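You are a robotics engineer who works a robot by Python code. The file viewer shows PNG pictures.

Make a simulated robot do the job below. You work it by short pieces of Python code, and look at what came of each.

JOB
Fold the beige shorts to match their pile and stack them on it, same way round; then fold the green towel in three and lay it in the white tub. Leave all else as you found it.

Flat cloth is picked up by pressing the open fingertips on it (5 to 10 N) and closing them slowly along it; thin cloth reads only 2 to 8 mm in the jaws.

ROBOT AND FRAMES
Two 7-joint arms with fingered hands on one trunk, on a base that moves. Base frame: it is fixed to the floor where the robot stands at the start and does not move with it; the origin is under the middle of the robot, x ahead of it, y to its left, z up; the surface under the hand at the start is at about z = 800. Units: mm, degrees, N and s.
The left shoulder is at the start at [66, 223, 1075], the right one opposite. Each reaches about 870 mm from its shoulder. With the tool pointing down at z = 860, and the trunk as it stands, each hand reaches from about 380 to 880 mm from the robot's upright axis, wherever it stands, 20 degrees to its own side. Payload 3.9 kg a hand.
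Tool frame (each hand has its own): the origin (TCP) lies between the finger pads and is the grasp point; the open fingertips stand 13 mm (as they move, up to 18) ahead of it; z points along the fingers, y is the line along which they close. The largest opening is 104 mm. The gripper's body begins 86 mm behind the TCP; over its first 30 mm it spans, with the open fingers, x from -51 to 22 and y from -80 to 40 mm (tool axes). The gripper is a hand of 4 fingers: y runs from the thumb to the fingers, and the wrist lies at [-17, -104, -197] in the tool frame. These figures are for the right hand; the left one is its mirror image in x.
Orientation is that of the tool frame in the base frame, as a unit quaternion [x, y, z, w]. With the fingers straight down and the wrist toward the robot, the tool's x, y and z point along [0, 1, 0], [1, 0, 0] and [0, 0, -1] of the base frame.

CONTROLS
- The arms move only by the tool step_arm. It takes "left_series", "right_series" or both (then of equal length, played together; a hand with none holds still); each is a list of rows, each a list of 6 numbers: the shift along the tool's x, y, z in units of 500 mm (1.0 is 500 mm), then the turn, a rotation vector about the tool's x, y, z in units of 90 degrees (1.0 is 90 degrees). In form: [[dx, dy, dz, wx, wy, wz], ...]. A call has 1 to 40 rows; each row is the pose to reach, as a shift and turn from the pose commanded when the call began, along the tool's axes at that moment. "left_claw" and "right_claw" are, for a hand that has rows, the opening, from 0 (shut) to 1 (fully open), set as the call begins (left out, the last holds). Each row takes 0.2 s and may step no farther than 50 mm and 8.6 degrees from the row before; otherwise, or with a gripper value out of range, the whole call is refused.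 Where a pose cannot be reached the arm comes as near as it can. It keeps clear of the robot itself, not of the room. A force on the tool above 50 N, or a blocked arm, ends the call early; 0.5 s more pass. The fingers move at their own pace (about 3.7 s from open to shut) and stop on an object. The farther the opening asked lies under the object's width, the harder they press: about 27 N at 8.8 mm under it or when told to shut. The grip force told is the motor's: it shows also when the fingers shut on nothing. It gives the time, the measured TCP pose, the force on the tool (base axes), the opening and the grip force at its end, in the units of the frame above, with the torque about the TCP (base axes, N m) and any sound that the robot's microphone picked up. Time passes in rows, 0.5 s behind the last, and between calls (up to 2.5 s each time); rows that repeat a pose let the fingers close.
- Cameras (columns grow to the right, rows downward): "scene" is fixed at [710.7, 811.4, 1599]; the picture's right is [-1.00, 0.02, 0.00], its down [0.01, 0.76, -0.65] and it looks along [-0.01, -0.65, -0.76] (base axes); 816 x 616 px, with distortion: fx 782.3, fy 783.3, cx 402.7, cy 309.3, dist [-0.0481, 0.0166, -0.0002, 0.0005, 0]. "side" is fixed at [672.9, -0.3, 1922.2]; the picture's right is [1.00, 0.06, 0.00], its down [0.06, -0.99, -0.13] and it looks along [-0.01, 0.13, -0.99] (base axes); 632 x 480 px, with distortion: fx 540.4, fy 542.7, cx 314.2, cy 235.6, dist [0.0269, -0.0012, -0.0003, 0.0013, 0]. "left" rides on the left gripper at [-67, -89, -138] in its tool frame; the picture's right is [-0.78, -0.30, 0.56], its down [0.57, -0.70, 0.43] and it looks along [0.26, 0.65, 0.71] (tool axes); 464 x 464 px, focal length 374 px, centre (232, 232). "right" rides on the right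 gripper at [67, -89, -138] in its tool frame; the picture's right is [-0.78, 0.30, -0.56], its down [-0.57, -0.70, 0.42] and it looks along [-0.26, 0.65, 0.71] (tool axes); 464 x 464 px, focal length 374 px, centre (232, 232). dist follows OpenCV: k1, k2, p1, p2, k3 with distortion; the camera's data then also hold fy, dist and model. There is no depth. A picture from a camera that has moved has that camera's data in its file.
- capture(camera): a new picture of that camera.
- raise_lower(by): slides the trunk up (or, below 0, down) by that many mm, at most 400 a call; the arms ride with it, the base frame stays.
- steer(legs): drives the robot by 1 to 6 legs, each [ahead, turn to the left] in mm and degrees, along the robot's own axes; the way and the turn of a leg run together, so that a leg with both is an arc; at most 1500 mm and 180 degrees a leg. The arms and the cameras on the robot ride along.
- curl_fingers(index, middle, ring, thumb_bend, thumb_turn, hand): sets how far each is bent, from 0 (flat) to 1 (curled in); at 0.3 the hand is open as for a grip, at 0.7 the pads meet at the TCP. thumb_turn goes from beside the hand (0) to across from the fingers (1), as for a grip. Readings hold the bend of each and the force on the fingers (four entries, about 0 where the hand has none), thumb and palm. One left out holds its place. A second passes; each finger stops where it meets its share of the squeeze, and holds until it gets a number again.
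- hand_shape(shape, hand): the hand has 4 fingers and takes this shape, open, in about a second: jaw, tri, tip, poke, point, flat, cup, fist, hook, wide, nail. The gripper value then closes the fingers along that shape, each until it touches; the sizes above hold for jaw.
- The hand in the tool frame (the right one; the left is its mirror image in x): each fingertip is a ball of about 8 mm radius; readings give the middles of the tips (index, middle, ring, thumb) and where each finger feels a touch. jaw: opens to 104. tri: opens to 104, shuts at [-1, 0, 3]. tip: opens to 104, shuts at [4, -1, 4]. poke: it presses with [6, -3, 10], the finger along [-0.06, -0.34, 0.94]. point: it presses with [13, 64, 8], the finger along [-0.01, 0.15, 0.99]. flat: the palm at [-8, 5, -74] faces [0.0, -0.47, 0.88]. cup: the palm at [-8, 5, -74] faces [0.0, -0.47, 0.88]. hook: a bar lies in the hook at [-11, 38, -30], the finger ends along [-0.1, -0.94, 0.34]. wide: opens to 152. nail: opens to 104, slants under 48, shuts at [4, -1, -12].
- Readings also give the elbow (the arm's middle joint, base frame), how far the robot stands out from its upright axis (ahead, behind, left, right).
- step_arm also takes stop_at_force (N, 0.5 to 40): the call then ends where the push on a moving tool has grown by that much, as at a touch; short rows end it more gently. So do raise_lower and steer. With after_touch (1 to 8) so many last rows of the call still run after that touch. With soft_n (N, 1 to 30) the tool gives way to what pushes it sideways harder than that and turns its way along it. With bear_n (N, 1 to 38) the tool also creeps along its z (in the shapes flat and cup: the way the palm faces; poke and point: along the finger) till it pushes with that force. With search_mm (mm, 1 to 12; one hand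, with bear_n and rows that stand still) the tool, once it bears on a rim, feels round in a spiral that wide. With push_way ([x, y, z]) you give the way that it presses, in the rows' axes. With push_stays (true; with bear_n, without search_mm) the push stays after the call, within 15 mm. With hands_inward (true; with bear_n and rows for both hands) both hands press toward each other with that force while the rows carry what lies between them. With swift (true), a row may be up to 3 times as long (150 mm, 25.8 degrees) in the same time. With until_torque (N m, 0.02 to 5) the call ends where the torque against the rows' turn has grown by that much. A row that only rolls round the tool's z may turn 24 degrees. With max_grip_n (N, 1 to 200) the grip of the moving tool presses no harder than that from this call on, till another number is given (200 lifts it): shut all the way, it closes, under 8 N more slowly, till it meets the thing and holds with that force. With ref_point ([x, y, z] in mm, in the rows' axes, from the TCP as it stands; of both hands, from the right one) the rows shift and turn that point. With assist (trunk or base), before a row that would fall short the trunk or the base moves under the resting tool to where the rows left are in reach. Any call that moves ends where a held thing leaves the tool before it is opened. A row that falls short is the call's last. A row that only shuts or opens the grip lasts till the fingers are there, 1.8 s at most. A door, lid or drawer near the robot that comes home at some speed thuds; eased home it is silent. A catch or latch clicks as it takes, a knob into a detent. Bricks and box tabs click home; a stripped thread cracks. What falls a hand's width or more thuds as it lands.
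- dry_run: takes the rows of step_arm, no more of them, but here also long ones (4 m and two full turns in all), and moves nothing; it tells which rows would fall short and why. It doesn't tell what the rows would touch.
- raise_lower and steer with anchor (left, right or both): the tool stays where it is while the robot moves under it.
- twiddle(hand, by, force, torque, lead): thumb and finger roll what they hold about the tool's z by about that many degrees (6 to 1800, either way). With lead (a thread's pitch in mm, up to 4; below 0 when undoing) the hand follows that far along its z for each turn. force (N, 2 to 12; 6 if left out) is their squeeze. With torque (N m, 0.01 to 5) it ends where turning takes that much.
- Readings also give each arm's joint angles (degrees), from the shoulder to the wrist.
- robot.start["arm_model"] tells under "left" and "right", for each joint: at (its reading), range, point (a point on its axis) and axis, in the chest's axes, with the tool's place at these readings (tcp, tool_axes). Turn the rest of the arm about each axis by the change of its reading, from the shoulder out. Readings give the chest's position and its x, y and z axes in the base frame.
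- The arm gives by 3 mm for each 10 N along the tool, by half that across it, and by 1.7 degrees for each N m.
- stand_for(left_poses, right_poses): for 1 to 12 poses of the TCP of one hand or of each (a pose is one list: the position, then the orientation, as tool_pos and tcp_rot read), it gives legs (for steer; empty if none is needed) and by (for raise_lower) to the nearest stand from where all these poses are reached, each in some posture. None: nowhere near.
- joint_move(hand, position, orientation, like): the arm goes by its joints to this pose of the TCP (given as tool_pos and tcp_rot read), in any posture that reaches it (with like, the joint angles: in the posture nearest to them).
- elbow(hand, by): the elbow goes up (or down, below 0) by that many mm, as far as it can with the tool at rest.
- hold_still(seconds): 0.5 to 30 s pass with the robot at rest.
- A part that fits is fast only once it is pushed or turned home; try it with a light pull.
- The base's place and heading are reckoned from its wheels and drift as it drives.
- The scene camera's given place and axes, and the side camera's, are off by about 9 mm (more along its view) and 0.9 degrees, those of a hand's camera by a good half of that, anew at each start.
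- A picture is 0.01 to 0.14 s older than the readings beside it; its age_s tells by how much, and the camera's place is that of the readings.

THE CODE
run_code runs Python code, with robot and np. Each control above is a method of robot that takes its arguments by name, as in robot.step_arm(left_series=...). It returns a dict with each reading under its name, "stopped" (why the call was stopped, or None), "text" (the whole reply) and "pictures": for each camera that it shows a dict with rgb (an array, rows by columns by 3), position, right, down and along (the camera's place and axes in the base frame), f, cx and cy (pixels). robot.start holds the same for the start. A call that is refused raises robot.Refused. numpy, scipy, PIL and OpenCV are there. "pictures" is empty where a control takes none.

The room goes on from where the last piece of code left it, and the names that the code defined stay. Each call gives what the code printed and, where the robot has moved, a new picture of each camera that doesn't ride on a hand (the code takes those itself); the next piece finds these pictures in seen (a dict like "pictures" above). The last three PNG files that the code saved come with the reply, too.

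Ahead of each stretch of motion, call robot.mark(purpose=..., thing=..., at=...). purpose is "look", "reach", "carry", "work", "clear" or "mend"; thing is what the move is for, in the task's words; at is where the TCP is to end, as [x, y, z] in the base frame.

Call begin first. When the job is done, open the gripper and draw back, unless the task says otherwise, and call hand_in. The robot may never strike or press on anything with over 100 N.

Request:
begin()

```text
The code runs in /workdir/runs/start0.
clock: 0.0
left_tool_pos: [375.8, 453.3, 959.9]
left_tcp_rot: [0.709, 0.705, -0.003, 0.003]
left_ft_force: [0.0, 0.0, 0.0]
left_torque: [0.0, 0.0, 0.0]
left_grip_width: 103.7
left_grasp_force: 0.0
left_shape: jaw
left_bend: [0.3, 0.3, 0.3, 0.3, 0.98]
left_finger forces: [0.0, 0.1, 0.0, 0.0, 0.0, 0.0]
left_fingertips: [[-11.6, 59.4, 3.1], [10.7, 59.7, 3.2], [34.9, 60.6, 0.5], [0.1, -60.3, 1.7]]
left_joint angles: [-9.8, 45.6, 46.8, 138.7, 66.5, -105.3, 10.5]
left_elbow: [45.0, 445.0, 888.0]
right_tool_pos: [501.2, 63.7, 1002.0]
right_tcp_rot: [0.708, 0.706, -0.001, -0.004]
right_ft_force: [0.0, 0.0, 0.0]
right_torque: [0.0, 0.0, 0.0]
right_grip_width: 103.7
right_grasp_force: 0.0
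right_shape: jaw
right_bend: [0.3, 0.3, 0.3, 0.3, 0.98]
right_finger forces: [0.0, 0.0, 0.0, 0.1, 0.0, 0.0]
right_fingertips: [[11.7, 59.4, 2.3], [-10.5, 59.4, 4.3], [-35.3, 58.8, -0.2], [-0.2, -59.8, 1.3]]
right_joint angles: [96.9, 41.4, -64.1, 99.2, -110.9, 92.4, -103.4]
right_elbow: [361.9, -292.9, 1168.1]
trunk travel left (down, up): [-527.0, 413.0]
robot x, y, heading: [1.6, -3.8, -0.2]
stands out: [580.0, 240.0, 520.0, 350.0]
chest position: [0.0, -0.1, 1074.0]
chest axes: [[1.0, 0.0, -0.0001], [0.0, 1.0, -0.0001], [0.0001, 0.0001, 1.0]]
at 0 s; pictures: scene, side
```

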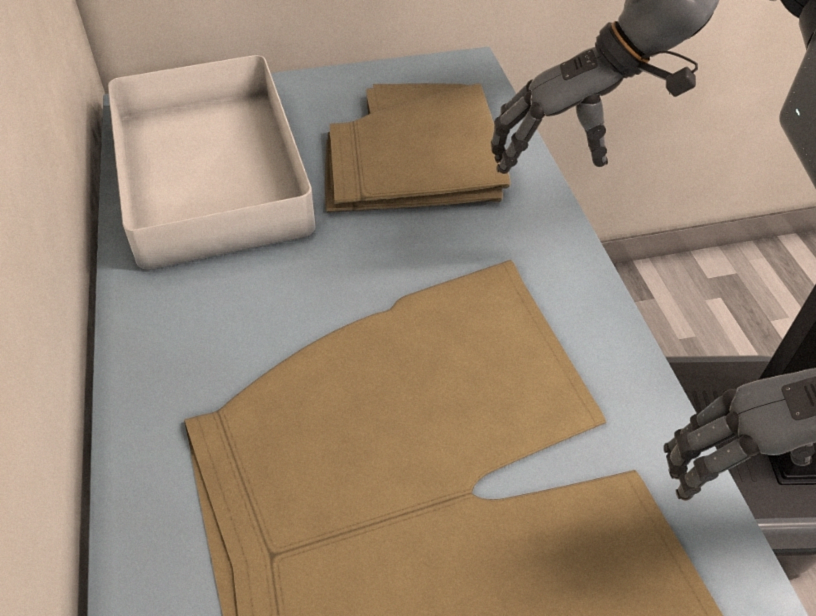

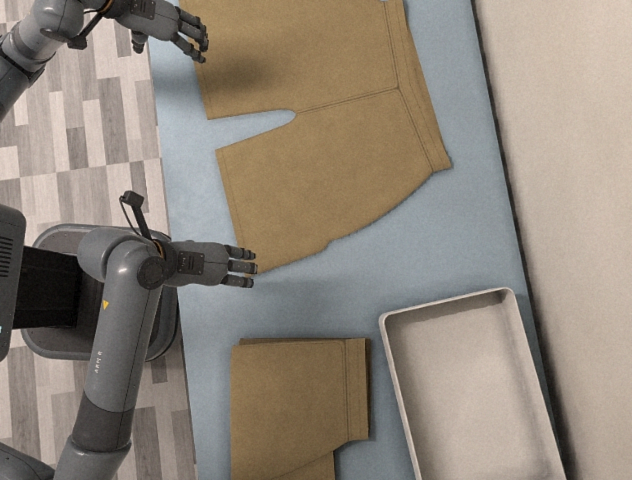

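```python
import numpy as np, cv2
from PIL import Image
print(robot.start.keys())
print(robot.start['arm_model'])
P={}
for c in ['scene','side','left','right']:
    r=robot.capture(camera=c)
    P[c]=r['pictures'][c]
    print(c,{k:v for k,v in P[c].items() if k!='rgb'})
def save(name,rgb,s=2):
    im=Image.fromarray(np.asarray(rgb).astype(np.uint8)); im=im.resize((int(im.width*s),int(im.height*s)),Image.LANCZOS); im.save(name)
save('side0.png',P['side']['rgb'],2)
save('scene0.png',P['scene']['rgb'],2)
save('hands0.png',np.hstack([P['left']['rgb'],P['right']['rgb']]),1.6)
```

```text
dict_keys(['stopped', 'text', 'clock', 'left_tool_pos', 'left_tcp_rot', 'left_ft_force', 'left_torque', 'left_grip_width', 'left_grasp_force', 'left_shape', 'left_bend', 'left_finger forces', 'left_fingertips', 'left_joint angles', 'left_elbow', 'right_tool_pos', 'right_tcp_rot', 'right_ft_force', 'right_torque', 'right_grip_width', 'right_grasp_force', 'right_shape', 'right_bend', 'right_finger forces', 'right_fingertips', 'right_joint angles', 'right_elbow', 'trunk travel left (down, up)', 'robot x, y, heading', 'stands out', 'chest position', 'chest axes', 'pictures', 'arm_model'])
{'left': {'at': [-9.82, 45.55, 46.76, 138.73, 66.49, -105.29, 10.5], 'range': [[-66.0, 170.0], [-23.0, 147.0], [-147.0, 147.0], [2.0, 144.0], [-164.0, 164.0], [-115.0, 115.0], [-172.0, 172.0]], 'point': [[69.9, 153.4, 0.1], [66.3, 222.8, 0.4], [53.3, 284.4, -59.3], [44.9, 444.4, -186.5], [123.4, 451.7, -105.5], [271.1, 472.0, 82.4], [304.2, 471.5, 38.5]], 'axis': [[0.0, -0.9553, -0.2957], [0.9854, 0.0504, -0.1628], [0.15, -0.7102, 0.6878], [0.6623, -0.4443, -0.6032], [-0.5969, 0.1736, -0.7833], [-0.151, -0.9832, -0.1029], [-0.6027, 0.0091, 0.7979]], 'slides': [False, False, False, False, False, False, False],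 'tcp': [375.6, 453.2, -113.9], 'tool_axes': [[0.0056, 1.0, -0.0071], [1.0, -0.0056, 0.0011], [0.0011, -0.0071, -1.0]]}, 'right': {'at': [96.86, 41.43, -64.11, 99.24, -110.91, 92.36, -103.43], 'range': [[-66.0, 170.0], [-23.0, 147.0], [-147.0, 147.0], [2.0, 144.0], [-164.0, 164.0], [-115.0, 115.0], [-172.0, 172.0]], 'point': [[69.9, -153.7, 0.1], [90.2, -216.4, 22.0], [168.8, -247.7, 41.6], [361.4, -293.0, 93.6], [407.5, -193.3, 120.4], [397.8, 46.2, 125.3], [430.6, 46.3, 81.1]], 'axis': [[0.0, -0.9554, 0.2954], [0.1196, -0.2933, -0.9485], [0.9052, -0.3601, 0.2255], [-0.2856, -0.1228, 0.9504], [0.1652, 0.9706, 0.1751], [-0.7799, 0.2372, -0.5792], [0.5964, 0.001, -0.8027]], 'slides': [False, False, False, False, False, False, False], 'tcp': [501.0, 63.4, -71.9], 'tool_axes': [[0.0036, 1.0, 0.0039], [1.0, -0.0036, -0.0068], [-0.0067, 0.0039, -1.0]]}}
scene {'position': array([ 710.7,  811.4, 1599. ]), 'right': array([-0.9998,  0.0189,  0.    ]), 'down': array([ 0.0144,  0.761 , -0.6486]), 'along': array([-0.0123, -0.6485, -0.7611]), 'f': 782.3, 'cx': 402.7, 'cy': 309.3, 'fy': 783.3, 'dist': array([-0.0481,  0.0166, -0.0002,  0.0005,  0.    ]), 'model': 'radial', 'age_s': 0.022}
side {'position': array([ 6.7290e+02, -3.0000e-01,  1.9222e+03]), 'right': array([0.9983, 0.0587, 0.    ]), 'down': array([ 0.0582, -0.9903, -0.1263]), 'along': array([-0.0074,  0.126 , -0.992 ]), 'f': 540.4, 'cx': 314.2, 'cy': 235.6, 'fy': 542.7, 'dist': array([ 0.0269, -0.0012, -0.0003,  0.0013,  0.    ]), 'model': 'radial', 'age_s': 0.044}
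left {'position': array([ 286.2,  387.5, 1097.9]), 'right': array([-0.3007, -0.7783, -0.5513]), 'down': array([-0.6977,  0.5736, -0.4292]), 'along': array([ 0.6502,  0.2556, -0.7155]), 'f': 373.6, 'cx': 232.0, 'cy': 232.0, 'age_s': 0.033}
right {'position': array([ 413.5,  129.6, 1140.5]), 'right': array([ 0.2971, -0.7791,  0.5521]), 'down': array([-0.7069, -0.5681, -0.4213]), 'along': array([ 0.6418, -0.2652, -0.7195]), 'f': 373.6, 'cx': 232.0, 'cy': 232.0, 'age_s': 0.039}
at 0 s; pictures: side0.png, scene0.png, hands0.png
```

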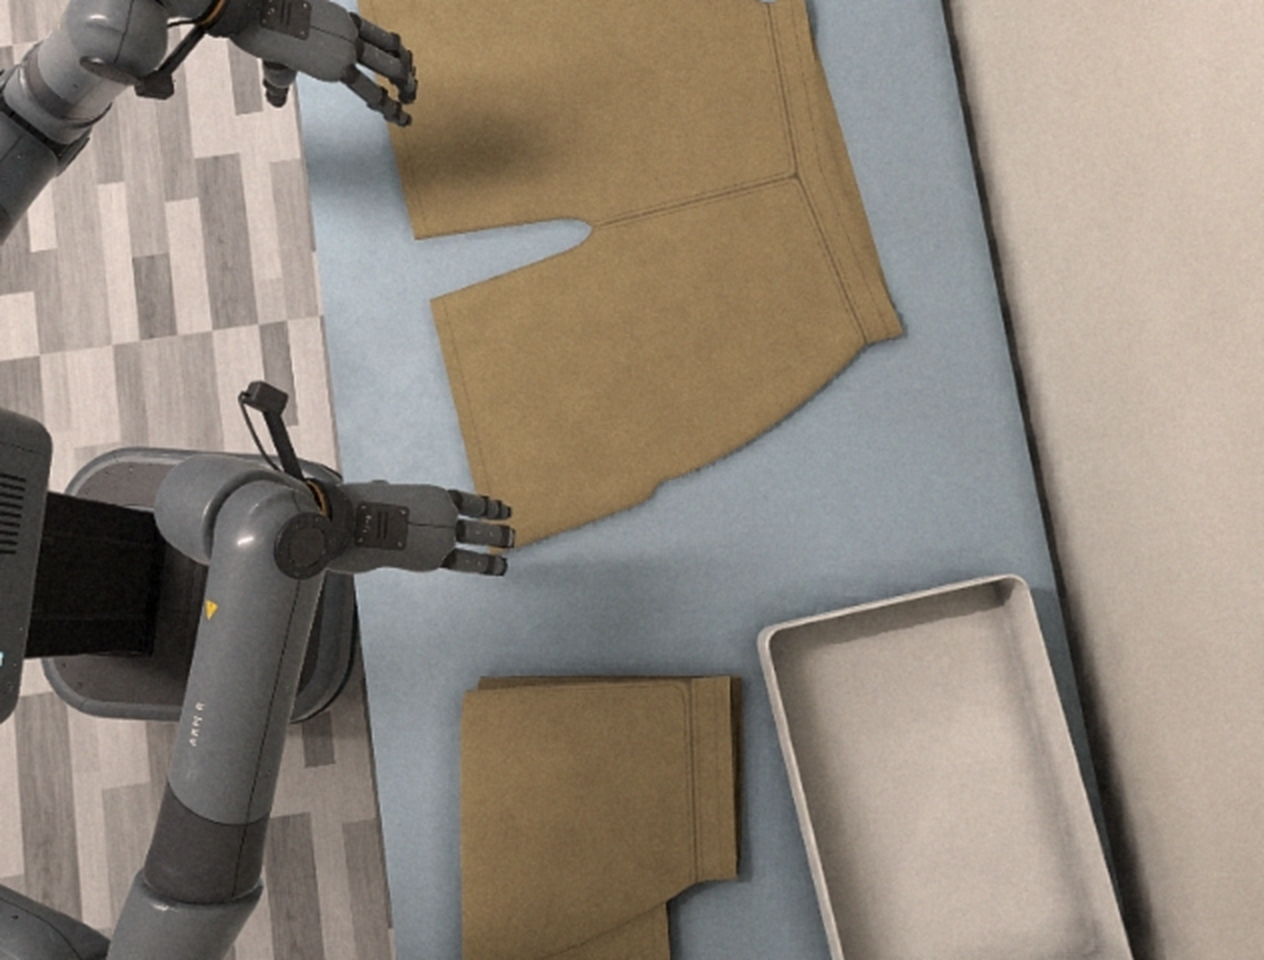

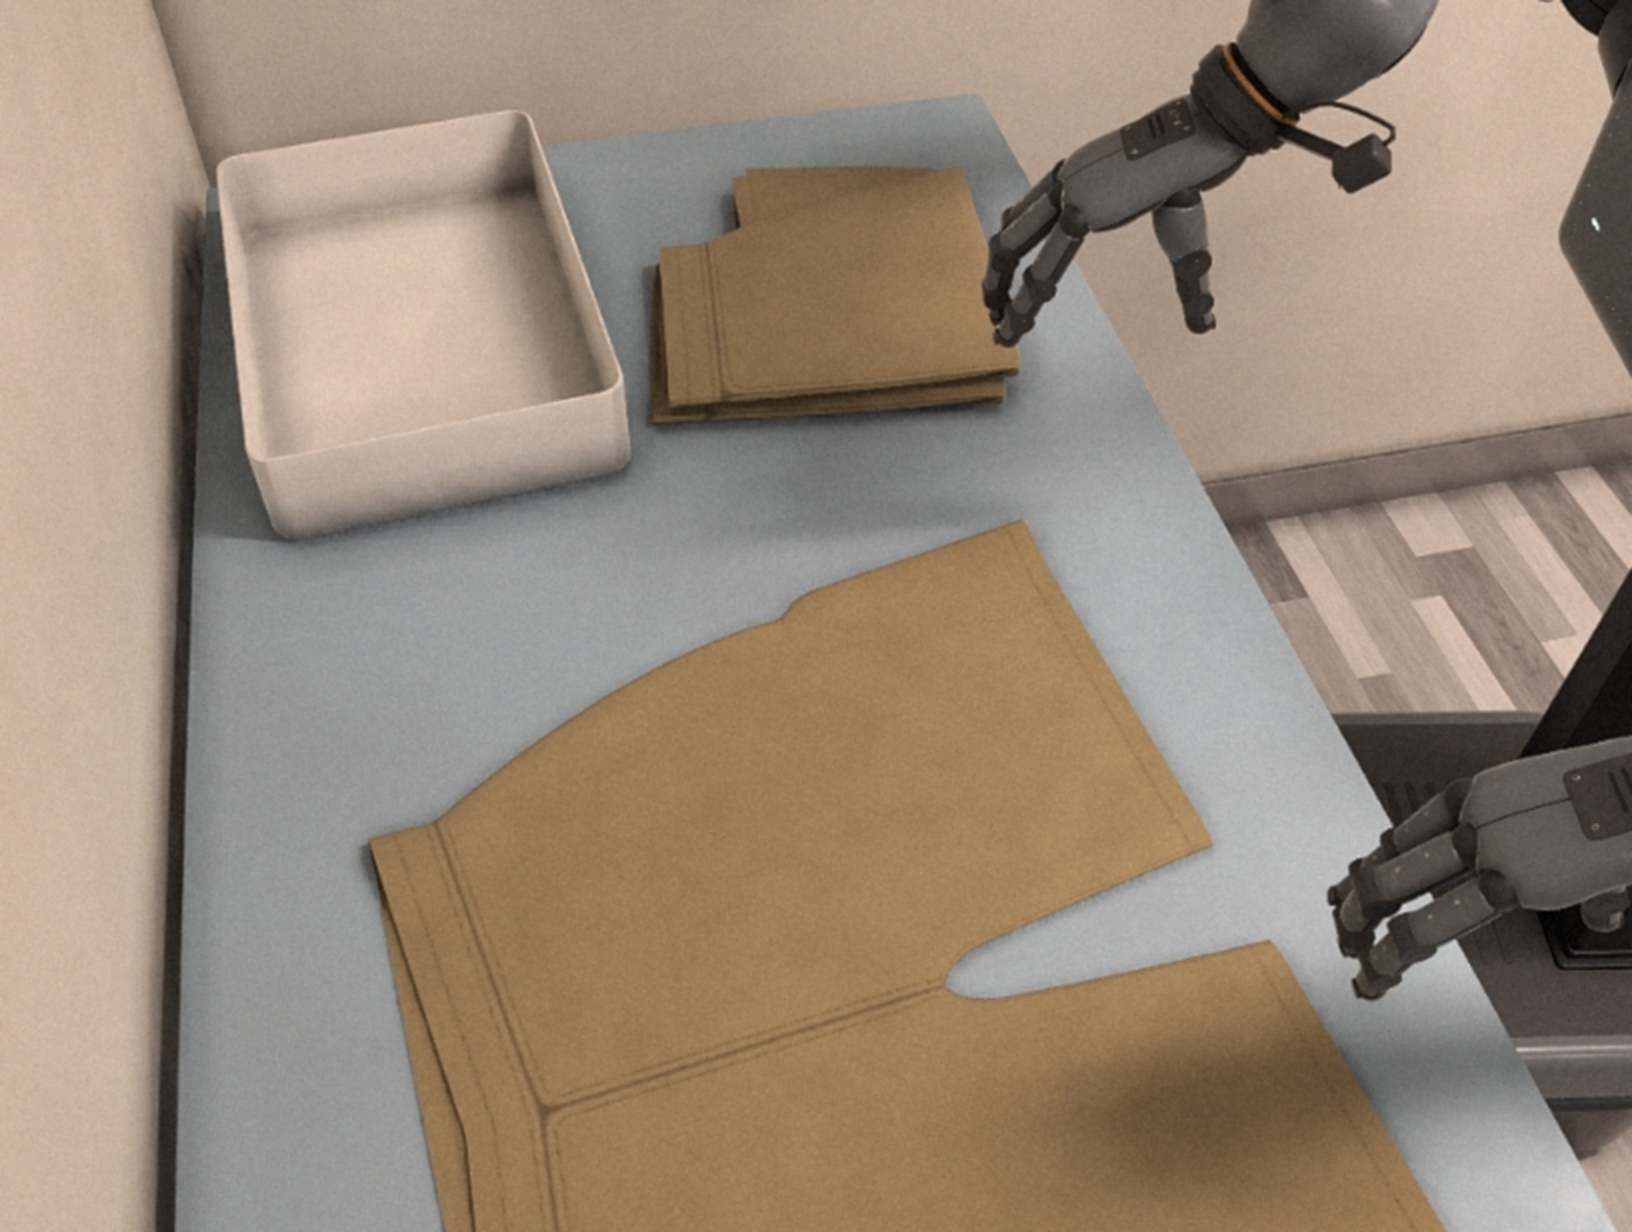

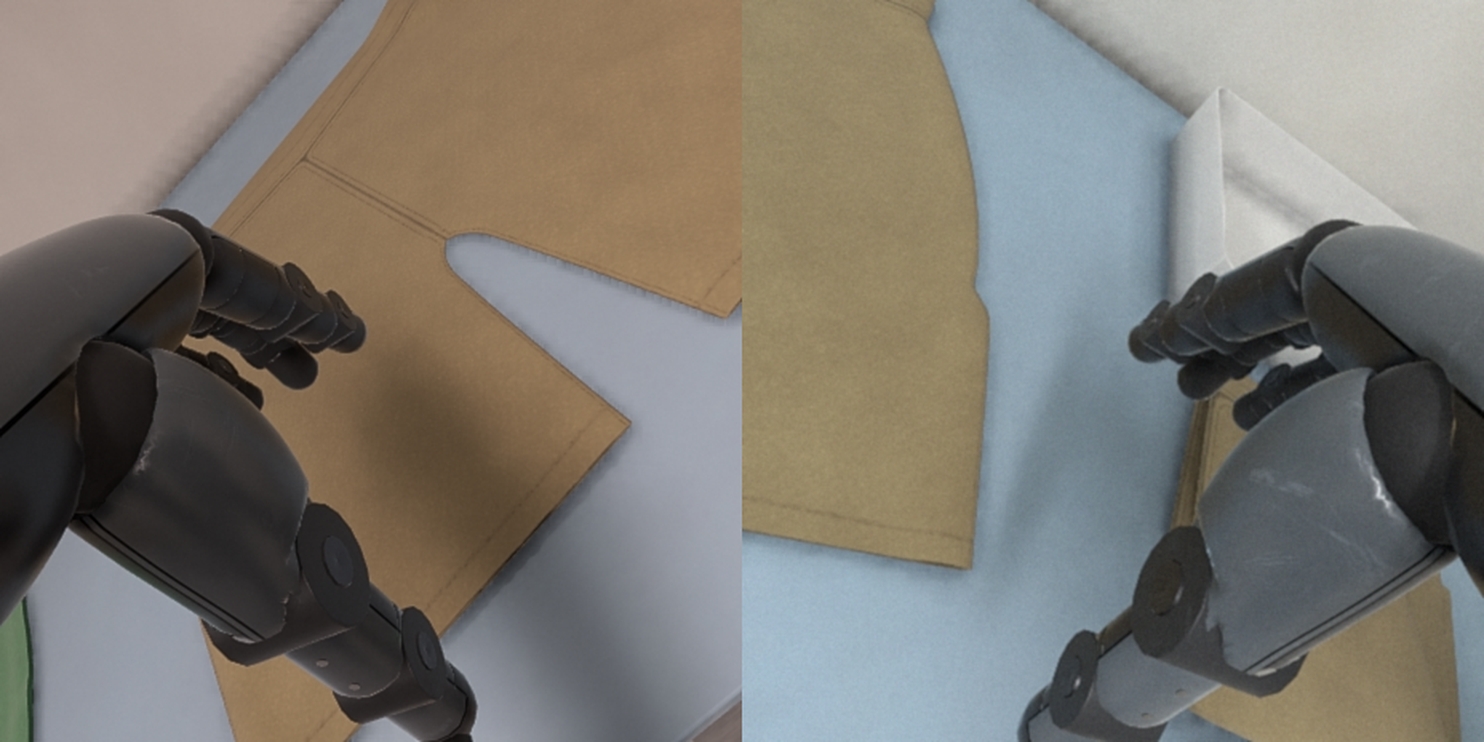

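```python
from scipy.spatial.transform import Rotation as R
from PIL import ImageDraw
def proj(c,pts):
    pts=np.asarray(pts,float); d=pts-np.asarray(c['position'])
    x=d@np.asarray(c['right']); y=d@np.asarray(c['down']); z=d@np.asarray(c['along'])
    z=np.where(z>1,z,np.nan)
    x=x/z;y=y/z
    if 'dist' in c:
        k1,k2,p1,p2,k3=c['dist']; r2=x*x+y*y
        s=1+k1*r2+k2*r2**2+k3*r2**3
        x,y=x*s+2*p1*x*y+p2*(r2+2*x*x), y*s+p1*(r2+2*y*y)+2*p2*x*y
    return np.stack([c['cx']+c['f']*x,c['cy']+c.get('fy',c['f'])*y],-1)
def ray(c,uv):
    uv=np.asarray(uv,float).reshape(-1,2)
    K=np.array([[c['f'],0,c['cx']],[0,c.get('fy',c['f']),c['cy']],[0,0,1]])
    n=cv2.undistortPoints(uv.reshape(-1,1,2),K,np.asarray(c.get('dist',np.zeros(5)),float)).reshape(-1,2)
    d=n[:,:1]*np.asarray(c['right'])+n[:,1:]*np.asarray(c['down'])+np.asarray(c['along'])
    return d/np.linalg.norm(d,axis=1,keepdims=True)
def unproj(c,uv,z=800):
    d=ray(c,uv); p=np.asarray(c['position'],float)
    t=(z-p[2])/d[:,2]
    return p+d*t[:,None]
def tri(cs,uvs):
    A=np.zeros((3,3));b=np.zeros(3);L=[]
    for c,uv in zip(cs,uvs):
        d=ray(c,uv)[0];p=np.asarray(c['position'],float);M=np.eye(3)-np.outer(d,d);A+=M;b+=M@p;L.append((M,p))
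    X=np.linalg.solve(A,b)
    return X,[float(np.linalg.norm(M@(X-p))) for M,p in L]
def ortho(c,xr=(250,1150),yr=(-550,1150),z=800,s=1.0,grid=100):
    # picture: up = +x, left = +y
    W=int((yr[1]-yr[0])*s);H=int((xr[1]-xr[0])*s)
    Y,X=np.meshgrid(yr[1]-np.arange(W)/s,xr[1]-np.arange(H)/s)
    uv=proj(c,np.stack([X,Y,np.full_like(X,z)],-1)); uv=np.nan_to_num(uv,nan=-1e4).astype(np.float32)
    im=cv2.remap(np.asarray(c['rgb']).astype(np.uint8),uv[...,0],uv[...,1],cv2.INTER_CUBIC)
    im=Image.fromarray(im); d=ImageDraw.Draw(im,'RGBA')
    if grid:
        for x in range(int(np.ceil(xr[0]/grid)*grid),int(xr[1])+1,grid):
            v=(xr[1]-x)*s; d.line([(0,v),(W,v)],fill=(255,255,0,70)); d.text((2,v-11),str(x),fill=(255,255,0,255))
        for y in range(int(np.ceil(yr[0]/grid)*grid),int(yr[1])+1,grid):
            u=(yr[1]-y)*s; d.line([(u,0),(u,H)],fill=(255,255,0,70)); d.text((u+2,2),str(y),fill=(255,255,0,255))
    return im
ortho(P['side'],yr=(-550,750),s=1.1).save('o_side.png')
ortho(P['scene'],yr=(-550,750),s=1.1).save('o_scene.png')
ortho(P['left'],xr=(150,1150),yr=(-100,1200),s=1.0).save('o_left.png')
```

```text
at 0 s; pictures: o_side.png, o_scene.png, o_left.png
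```

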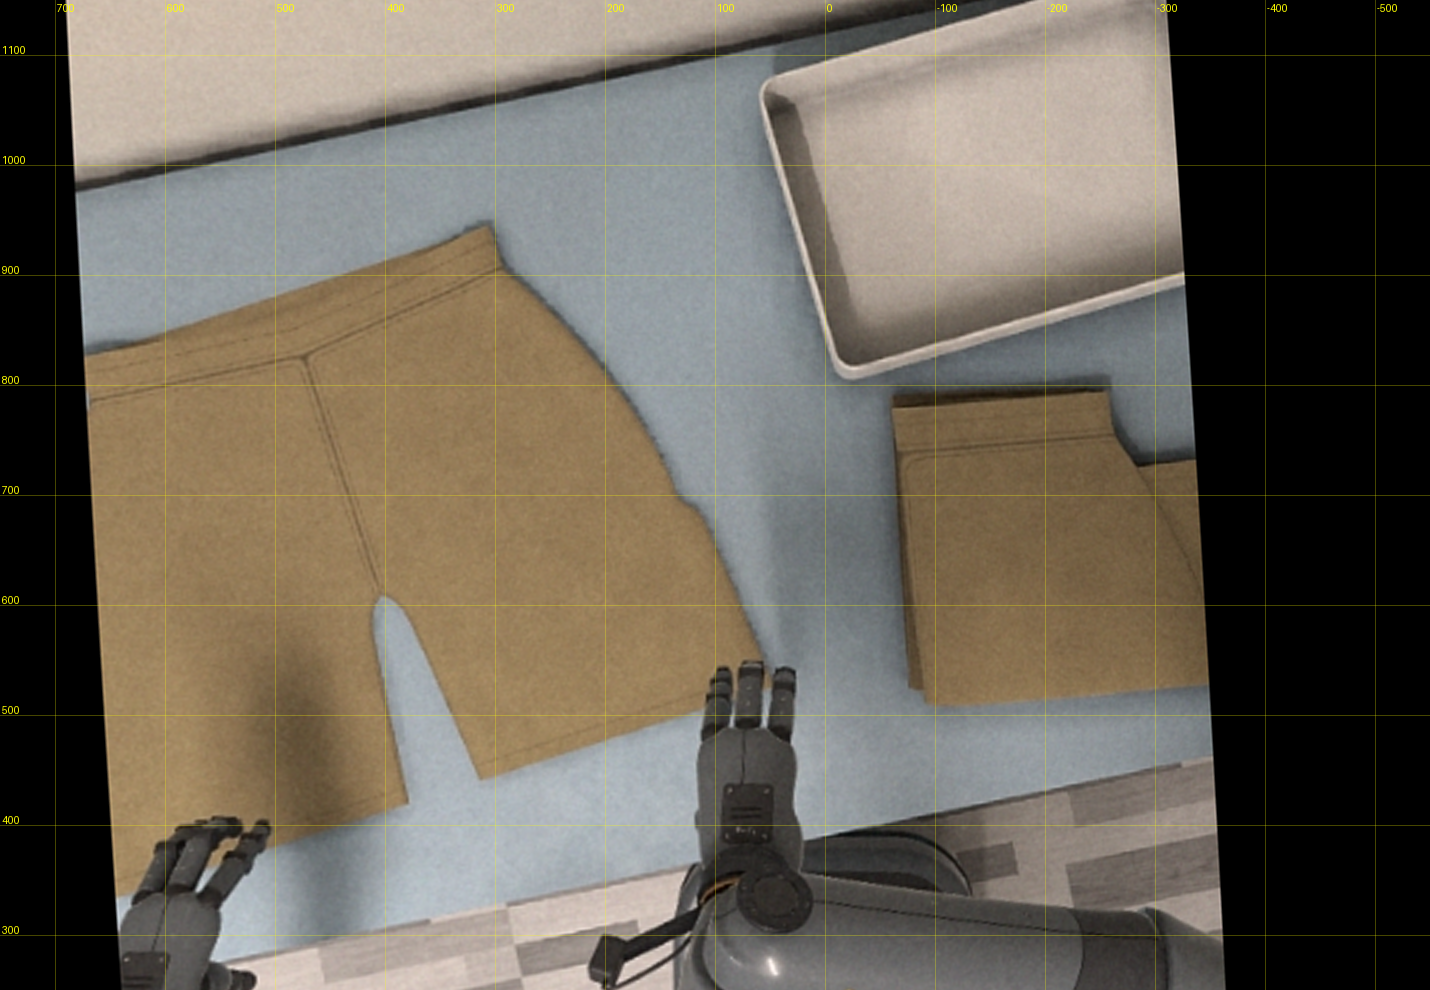

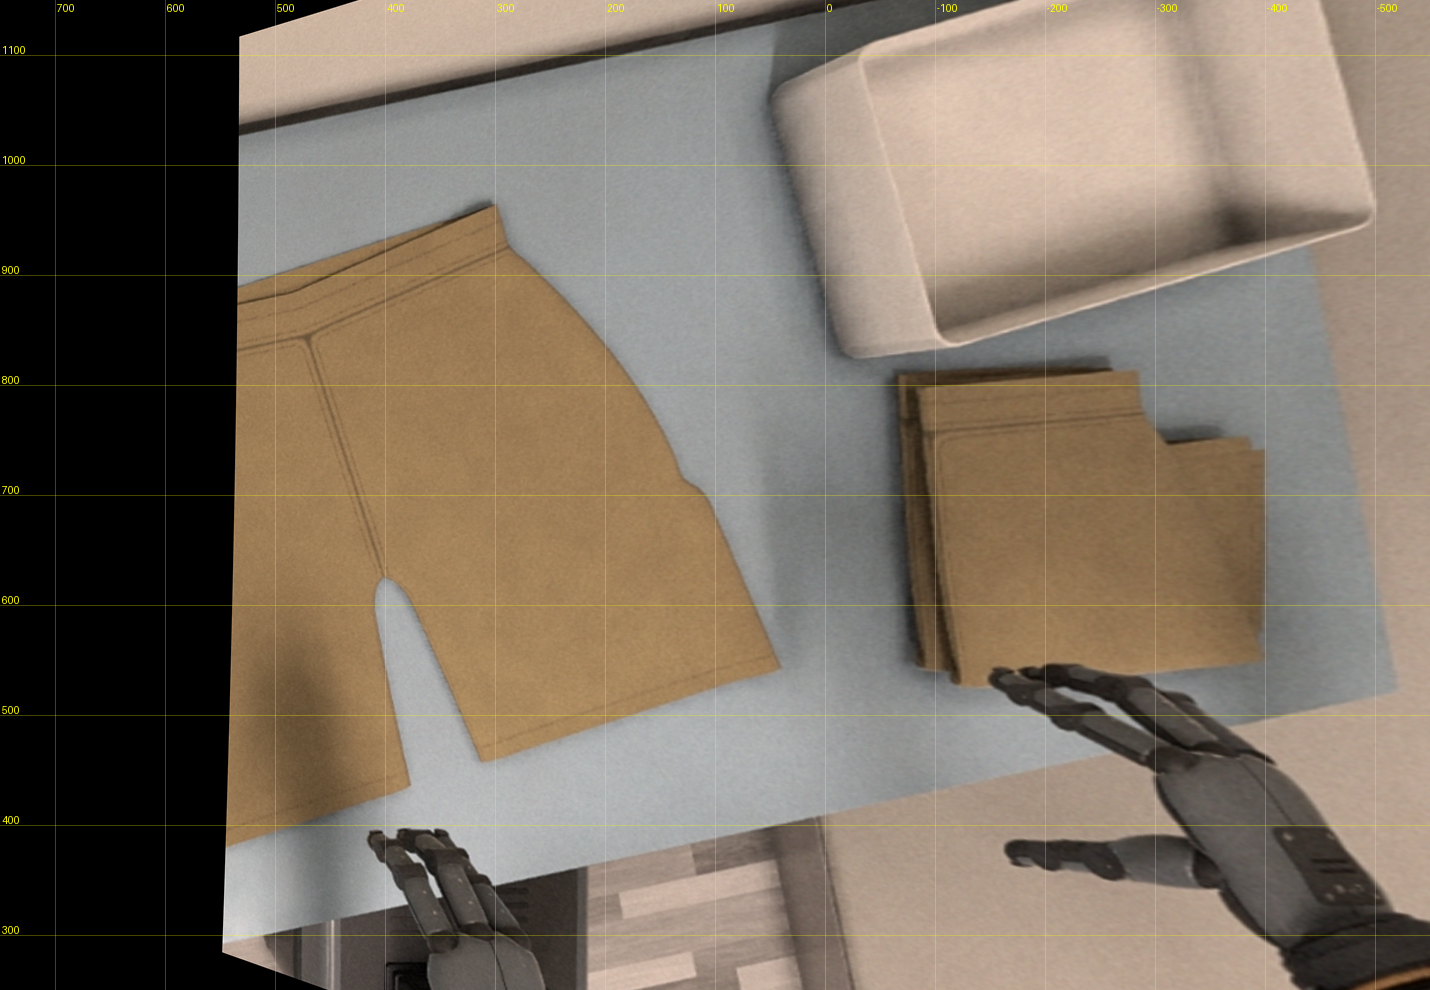

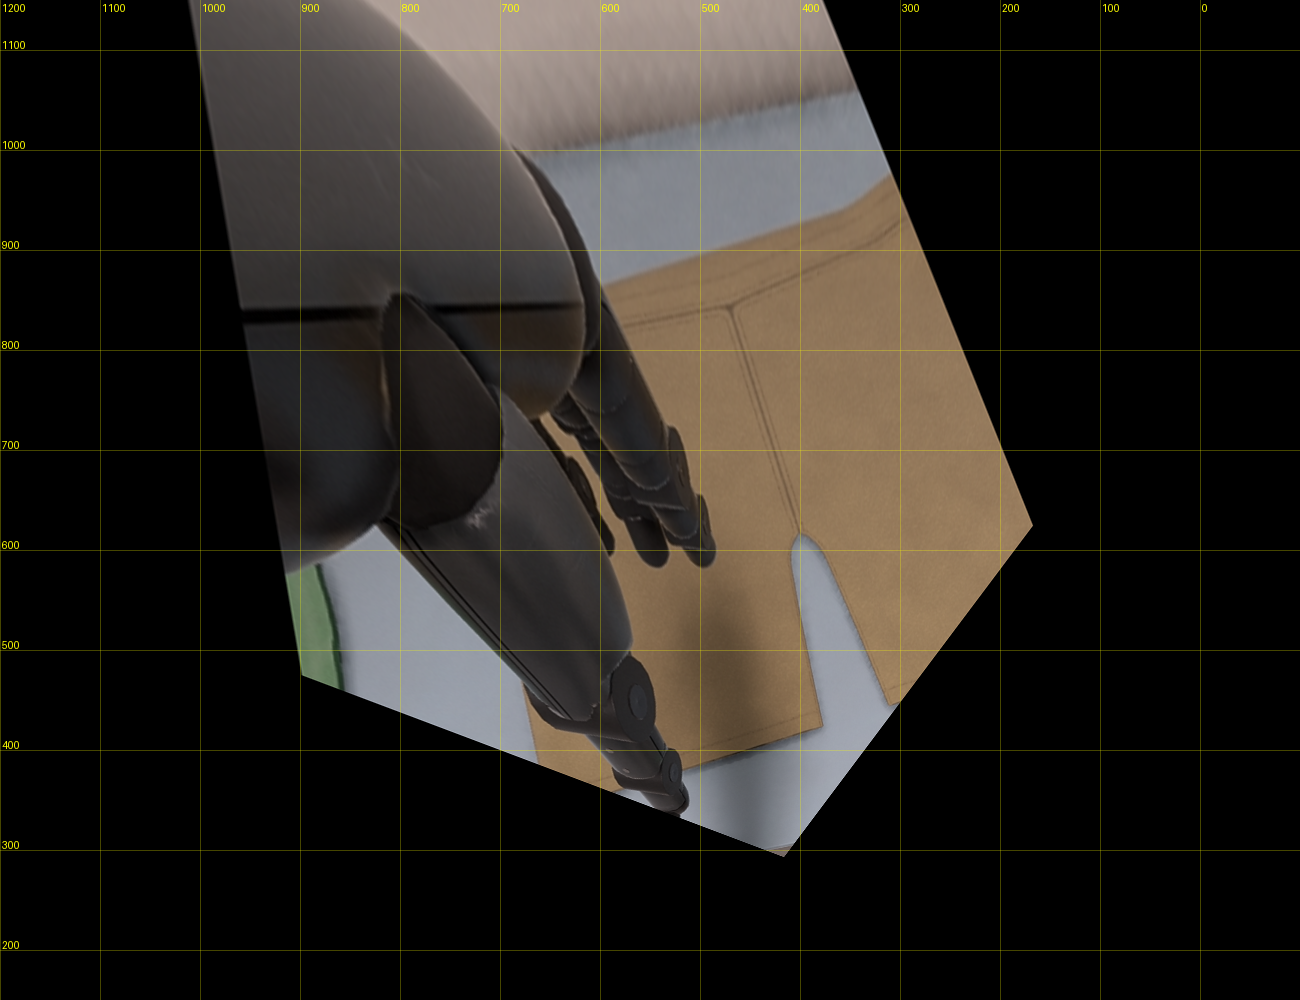

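```python
import time
def avgcap(cam,n=4):
    cs=[robot.capture(camera=cam)['pictures'][cam] for i in range(n)]
    c=dict(cs[-1]); c['rgb']=np.mean([np.asarray(k['rgb'],float) for k in cs],0).round().astype(np.uint8); return c
for c in ['scene','side','left','right']: P[c]=avgcap(c)
P0=dict(P)
def crop(c,box,s=4,step=20,gain=1.0):
    rgb=np.clip(np.asarray(c['rgb'],float)*gain,0,255).astype(np.uint8)
    x0,y0,x1,y1=box
    im=Image.fromarray(rgb).crop(box).resize((int((x1-x0)*s),int((y1-y0)*s)),Image.BICUBIC)
    d=ImageDraw.Draw(im,'RGBA')
    if step:
        for x in range(int(np.ceil(x0/step)*step),x1,step):
            u=(x-x0+.5)*s; d.line([(u,0),(u,8)],fill=(255,0,0,255)); d.text((u+2,8),str(x),fill=(255,0,0,255))
        for y in range(int(np.ceil(y0/step)*step),y1,step):
            v=(y-y0+.5)*s; d.line([(0,v),(8,v)],fill=(255,0,0,255)); d.text((10,v-5),str(y),fill=(255,0,0,255))
    return im
crop(P['scene'],(300,60,540,230),6,gain=1.4).save('a.png')
crop(P['side'],(210,320,400,480),6,gain=1.4).save('b.png')
crop(P['side'],(0,150,280,480),4,gain=1.6).save('c.png')
```

```text
at 0 s; pictures: a.png, b.png, c.png
```

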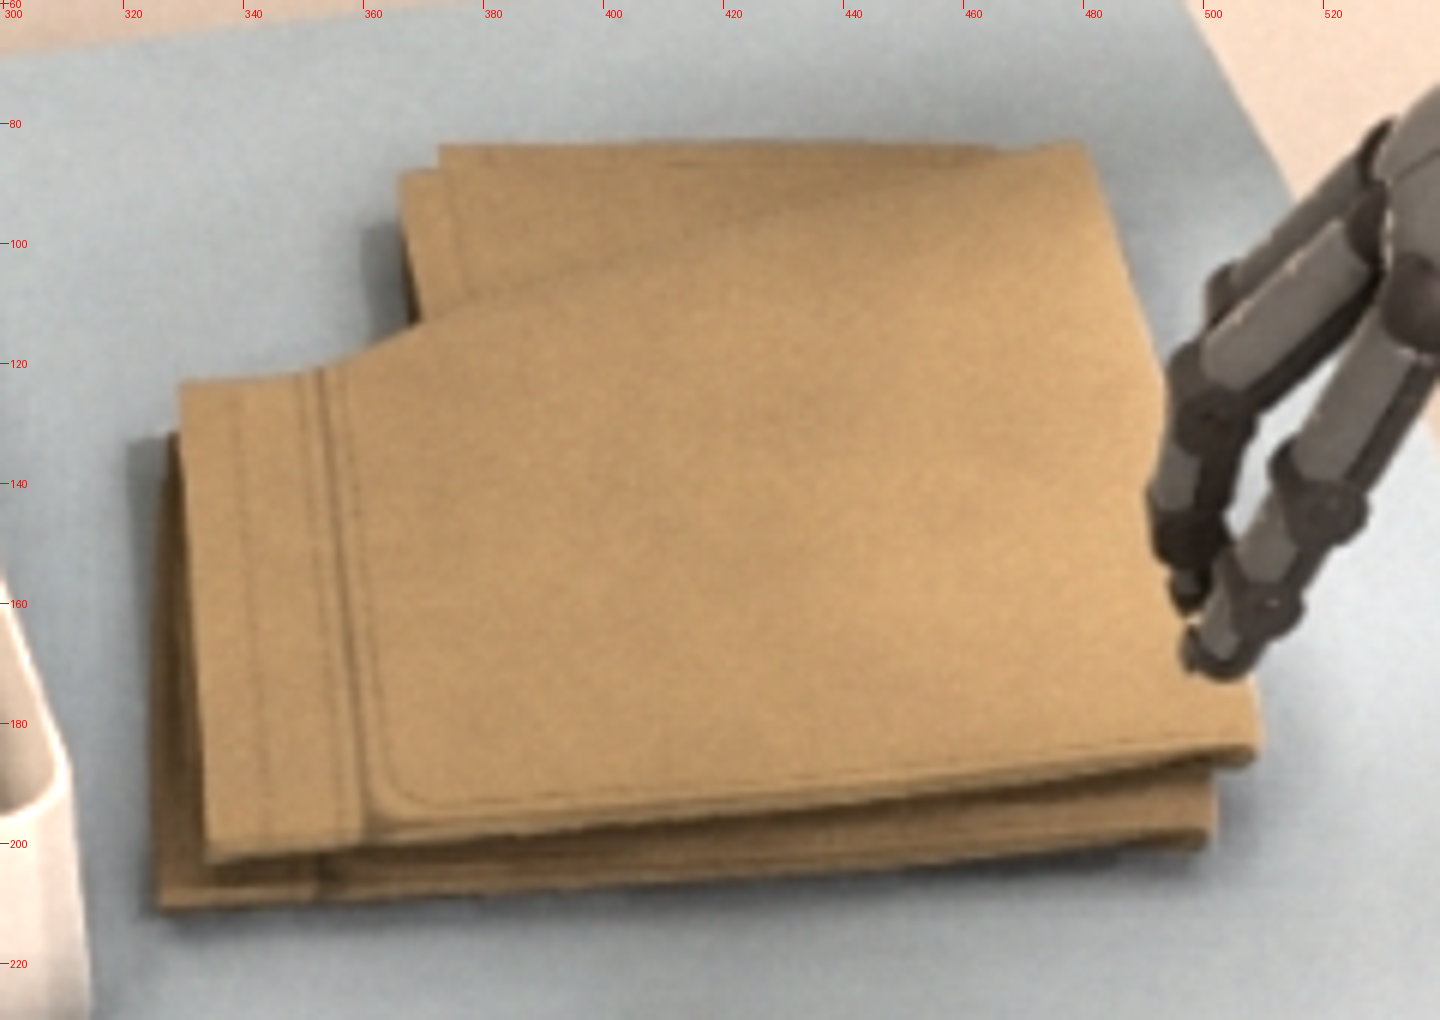

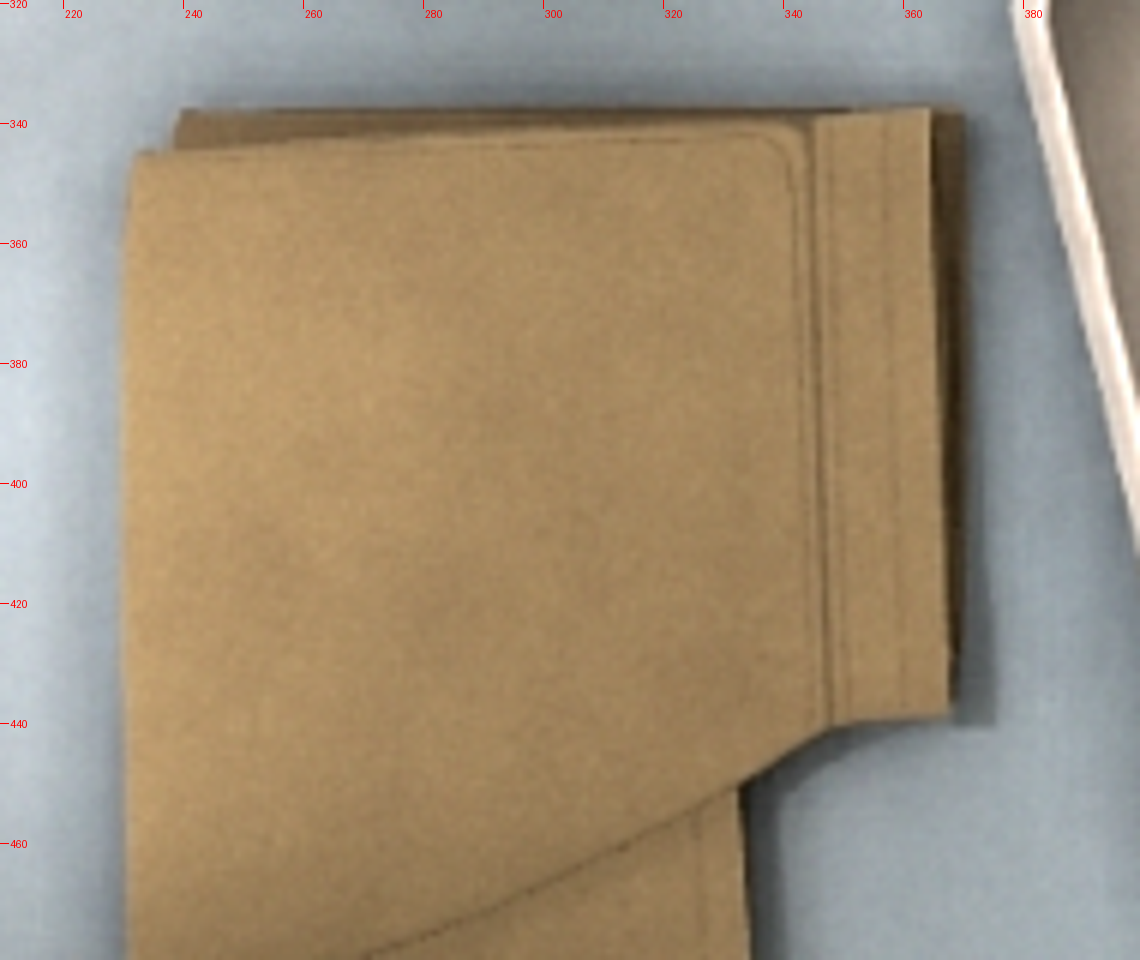

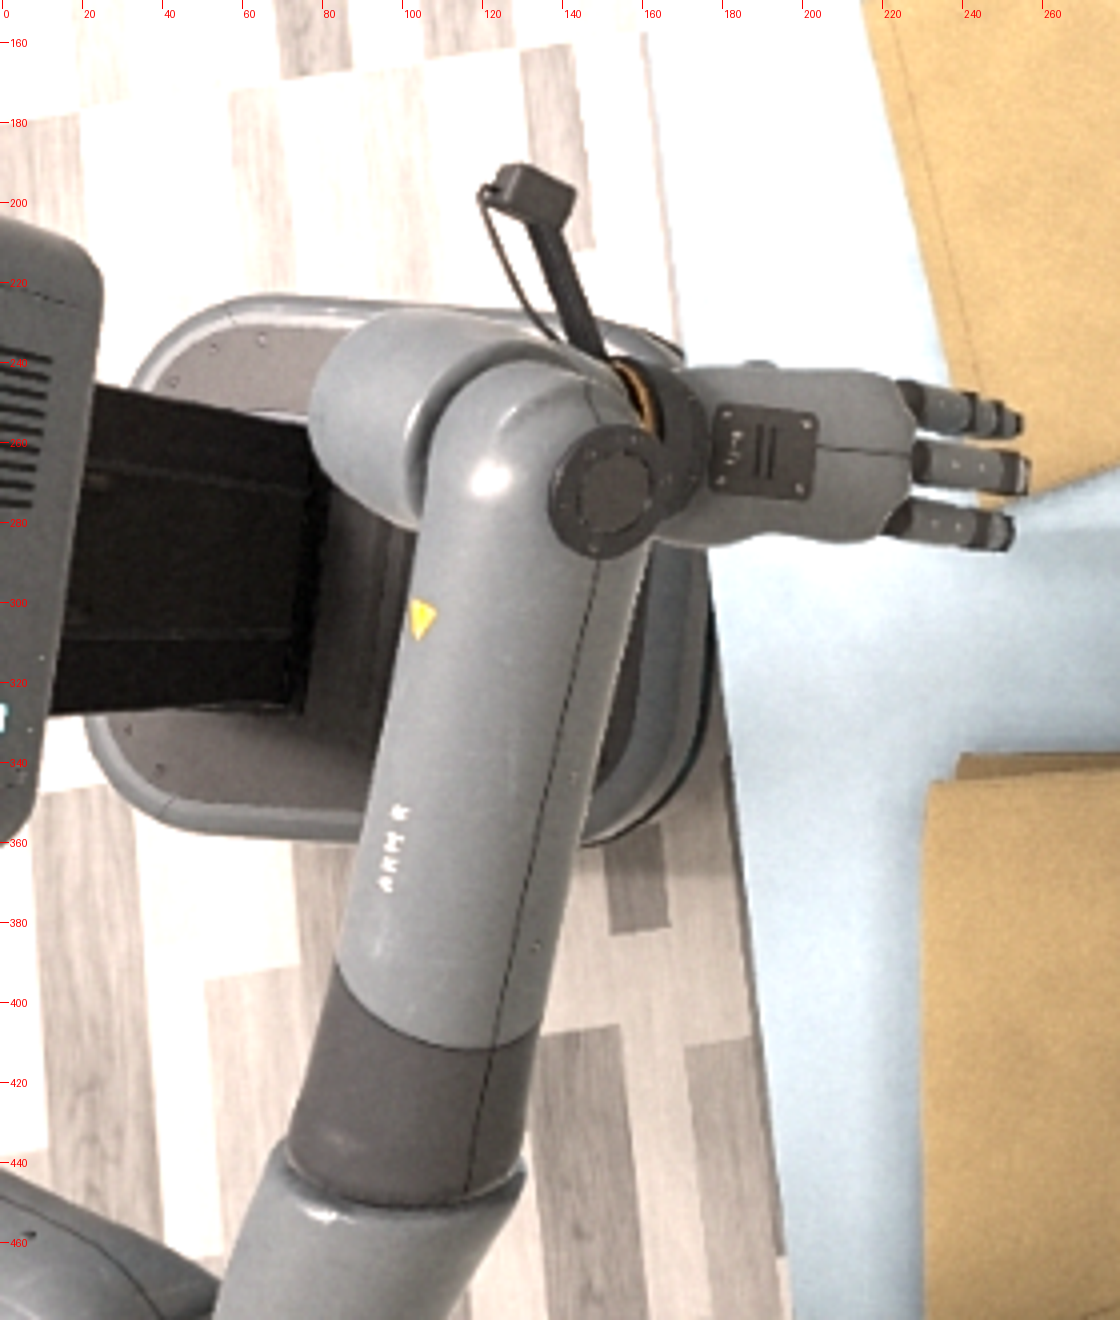

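```python
def montage(items,half=12,s=10,cols=6,gain=1.3):
    W=2*half*s; rows=(len(items)+cols-1)//cols
    M=Image.new('RGB',(cols*(W+4),rows*(W+4)))
    for i,(c,uv,lab) in enumerate(items):
        rgb=np.clip(np.asarray(c['rgb'],float)*gain,0,255).astype(np.uint8)
        A=np.array([[1/s,0,uv[0]-half],[0,1/s,uv[1]-half]])
        im=Image.fromarray(cv2.warpAffine(rgb,A,(W,W),flags=cv2.INTER_CUBIC|cv2.WARP_INVERSE_MAP))
        d=ImageDraw.Draw(im); m=half*s
        d.line([(m-8,m),(m+8,m)],fill=(255,0,0)); d.line([(m,m-8),(m,m+8)],fill=(255,0,0)); d.text((2,2),lab+' %.1f %.1f'%tuple(uv),fill=(255,255,0))
        M.paste(im,((i%cols)*(W+4),(i//cols)*(W+4)))
    return M
obs={'scene':{'A':(184.5,419.8),'B':(273,555),'C':(472.5,492),'D':(605.5,423),'E':(635,469.5),'F':(511.5,259.5),'A2':(217,411.5),'P1':(333.7,202),'P2':(329.3,123.3)},
'side':{'A':(452,167),'B':(397.5,88),'C':(296,114),'D':(214.7,149.5),'E':(207,119.5),'A2':(432,172),'P1':(364.3,337.6),'P2':(367.7,438.6)},
'left':{'B':(191,100),'C':(278.5,149.5),'D':(455,198),'E':(394,264.5)},
'right':{'F':(143.7,355.5),'A2':(115.5,13)}}
items=[(P[c],uv,c+' '+k) for c in obs for k,uv in obs[c].items()]
montage(items).save('a.png')
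# fingertips
def Rm(q): return R.from_quat(q).as_matrix()
st=robot.start
def tips(st,h): return np.array(st[h+'_tool_pos'])+np.array(st[h+'_fingertips'])@Rm(st[h+'_tcp_rot']).T
def overlay(c,pts,box,s=5,rad=8,gain=1.5):
    im=crop(c,box,s,gain=gain); d=ImageDraw.Draw(im)
    for p in pts:
        uv=proj(c,p); r=rad*c['f']/((p-np.asarray(c['position']))@np.asarray(c['along']))*s
        u=(uv[0]-box[0]+.5)*s; v=(uv[1]-box[1]+.5)*s
        d.ellipse([u-r,v-r,u+r,v+r],outline=(0,255,0))
    return im
T=np.vstack([tips(st,'left'),tips(st,'right')])
def hcat(ims):
    M=Image.new('RGB',(sum(i.width for i in ims),max(i.height for i in ims))); x=0
    for i in ims: M.paste(i,(x,0)); x+=i.width
    return M
hcat([overlay(P['scene'],T,(480,100,620,190),6),overlay(P['scene'],T,(650,420,740,510),6)]).save('b.png')
hcat([overlay(P['side'],T,(210,230,280,300),8),overlay(P['side'],T,(120,10,220,80),8)]).save('c.png')
```

```text
at 0 s; pictures: a.png, b.png, c.png
```

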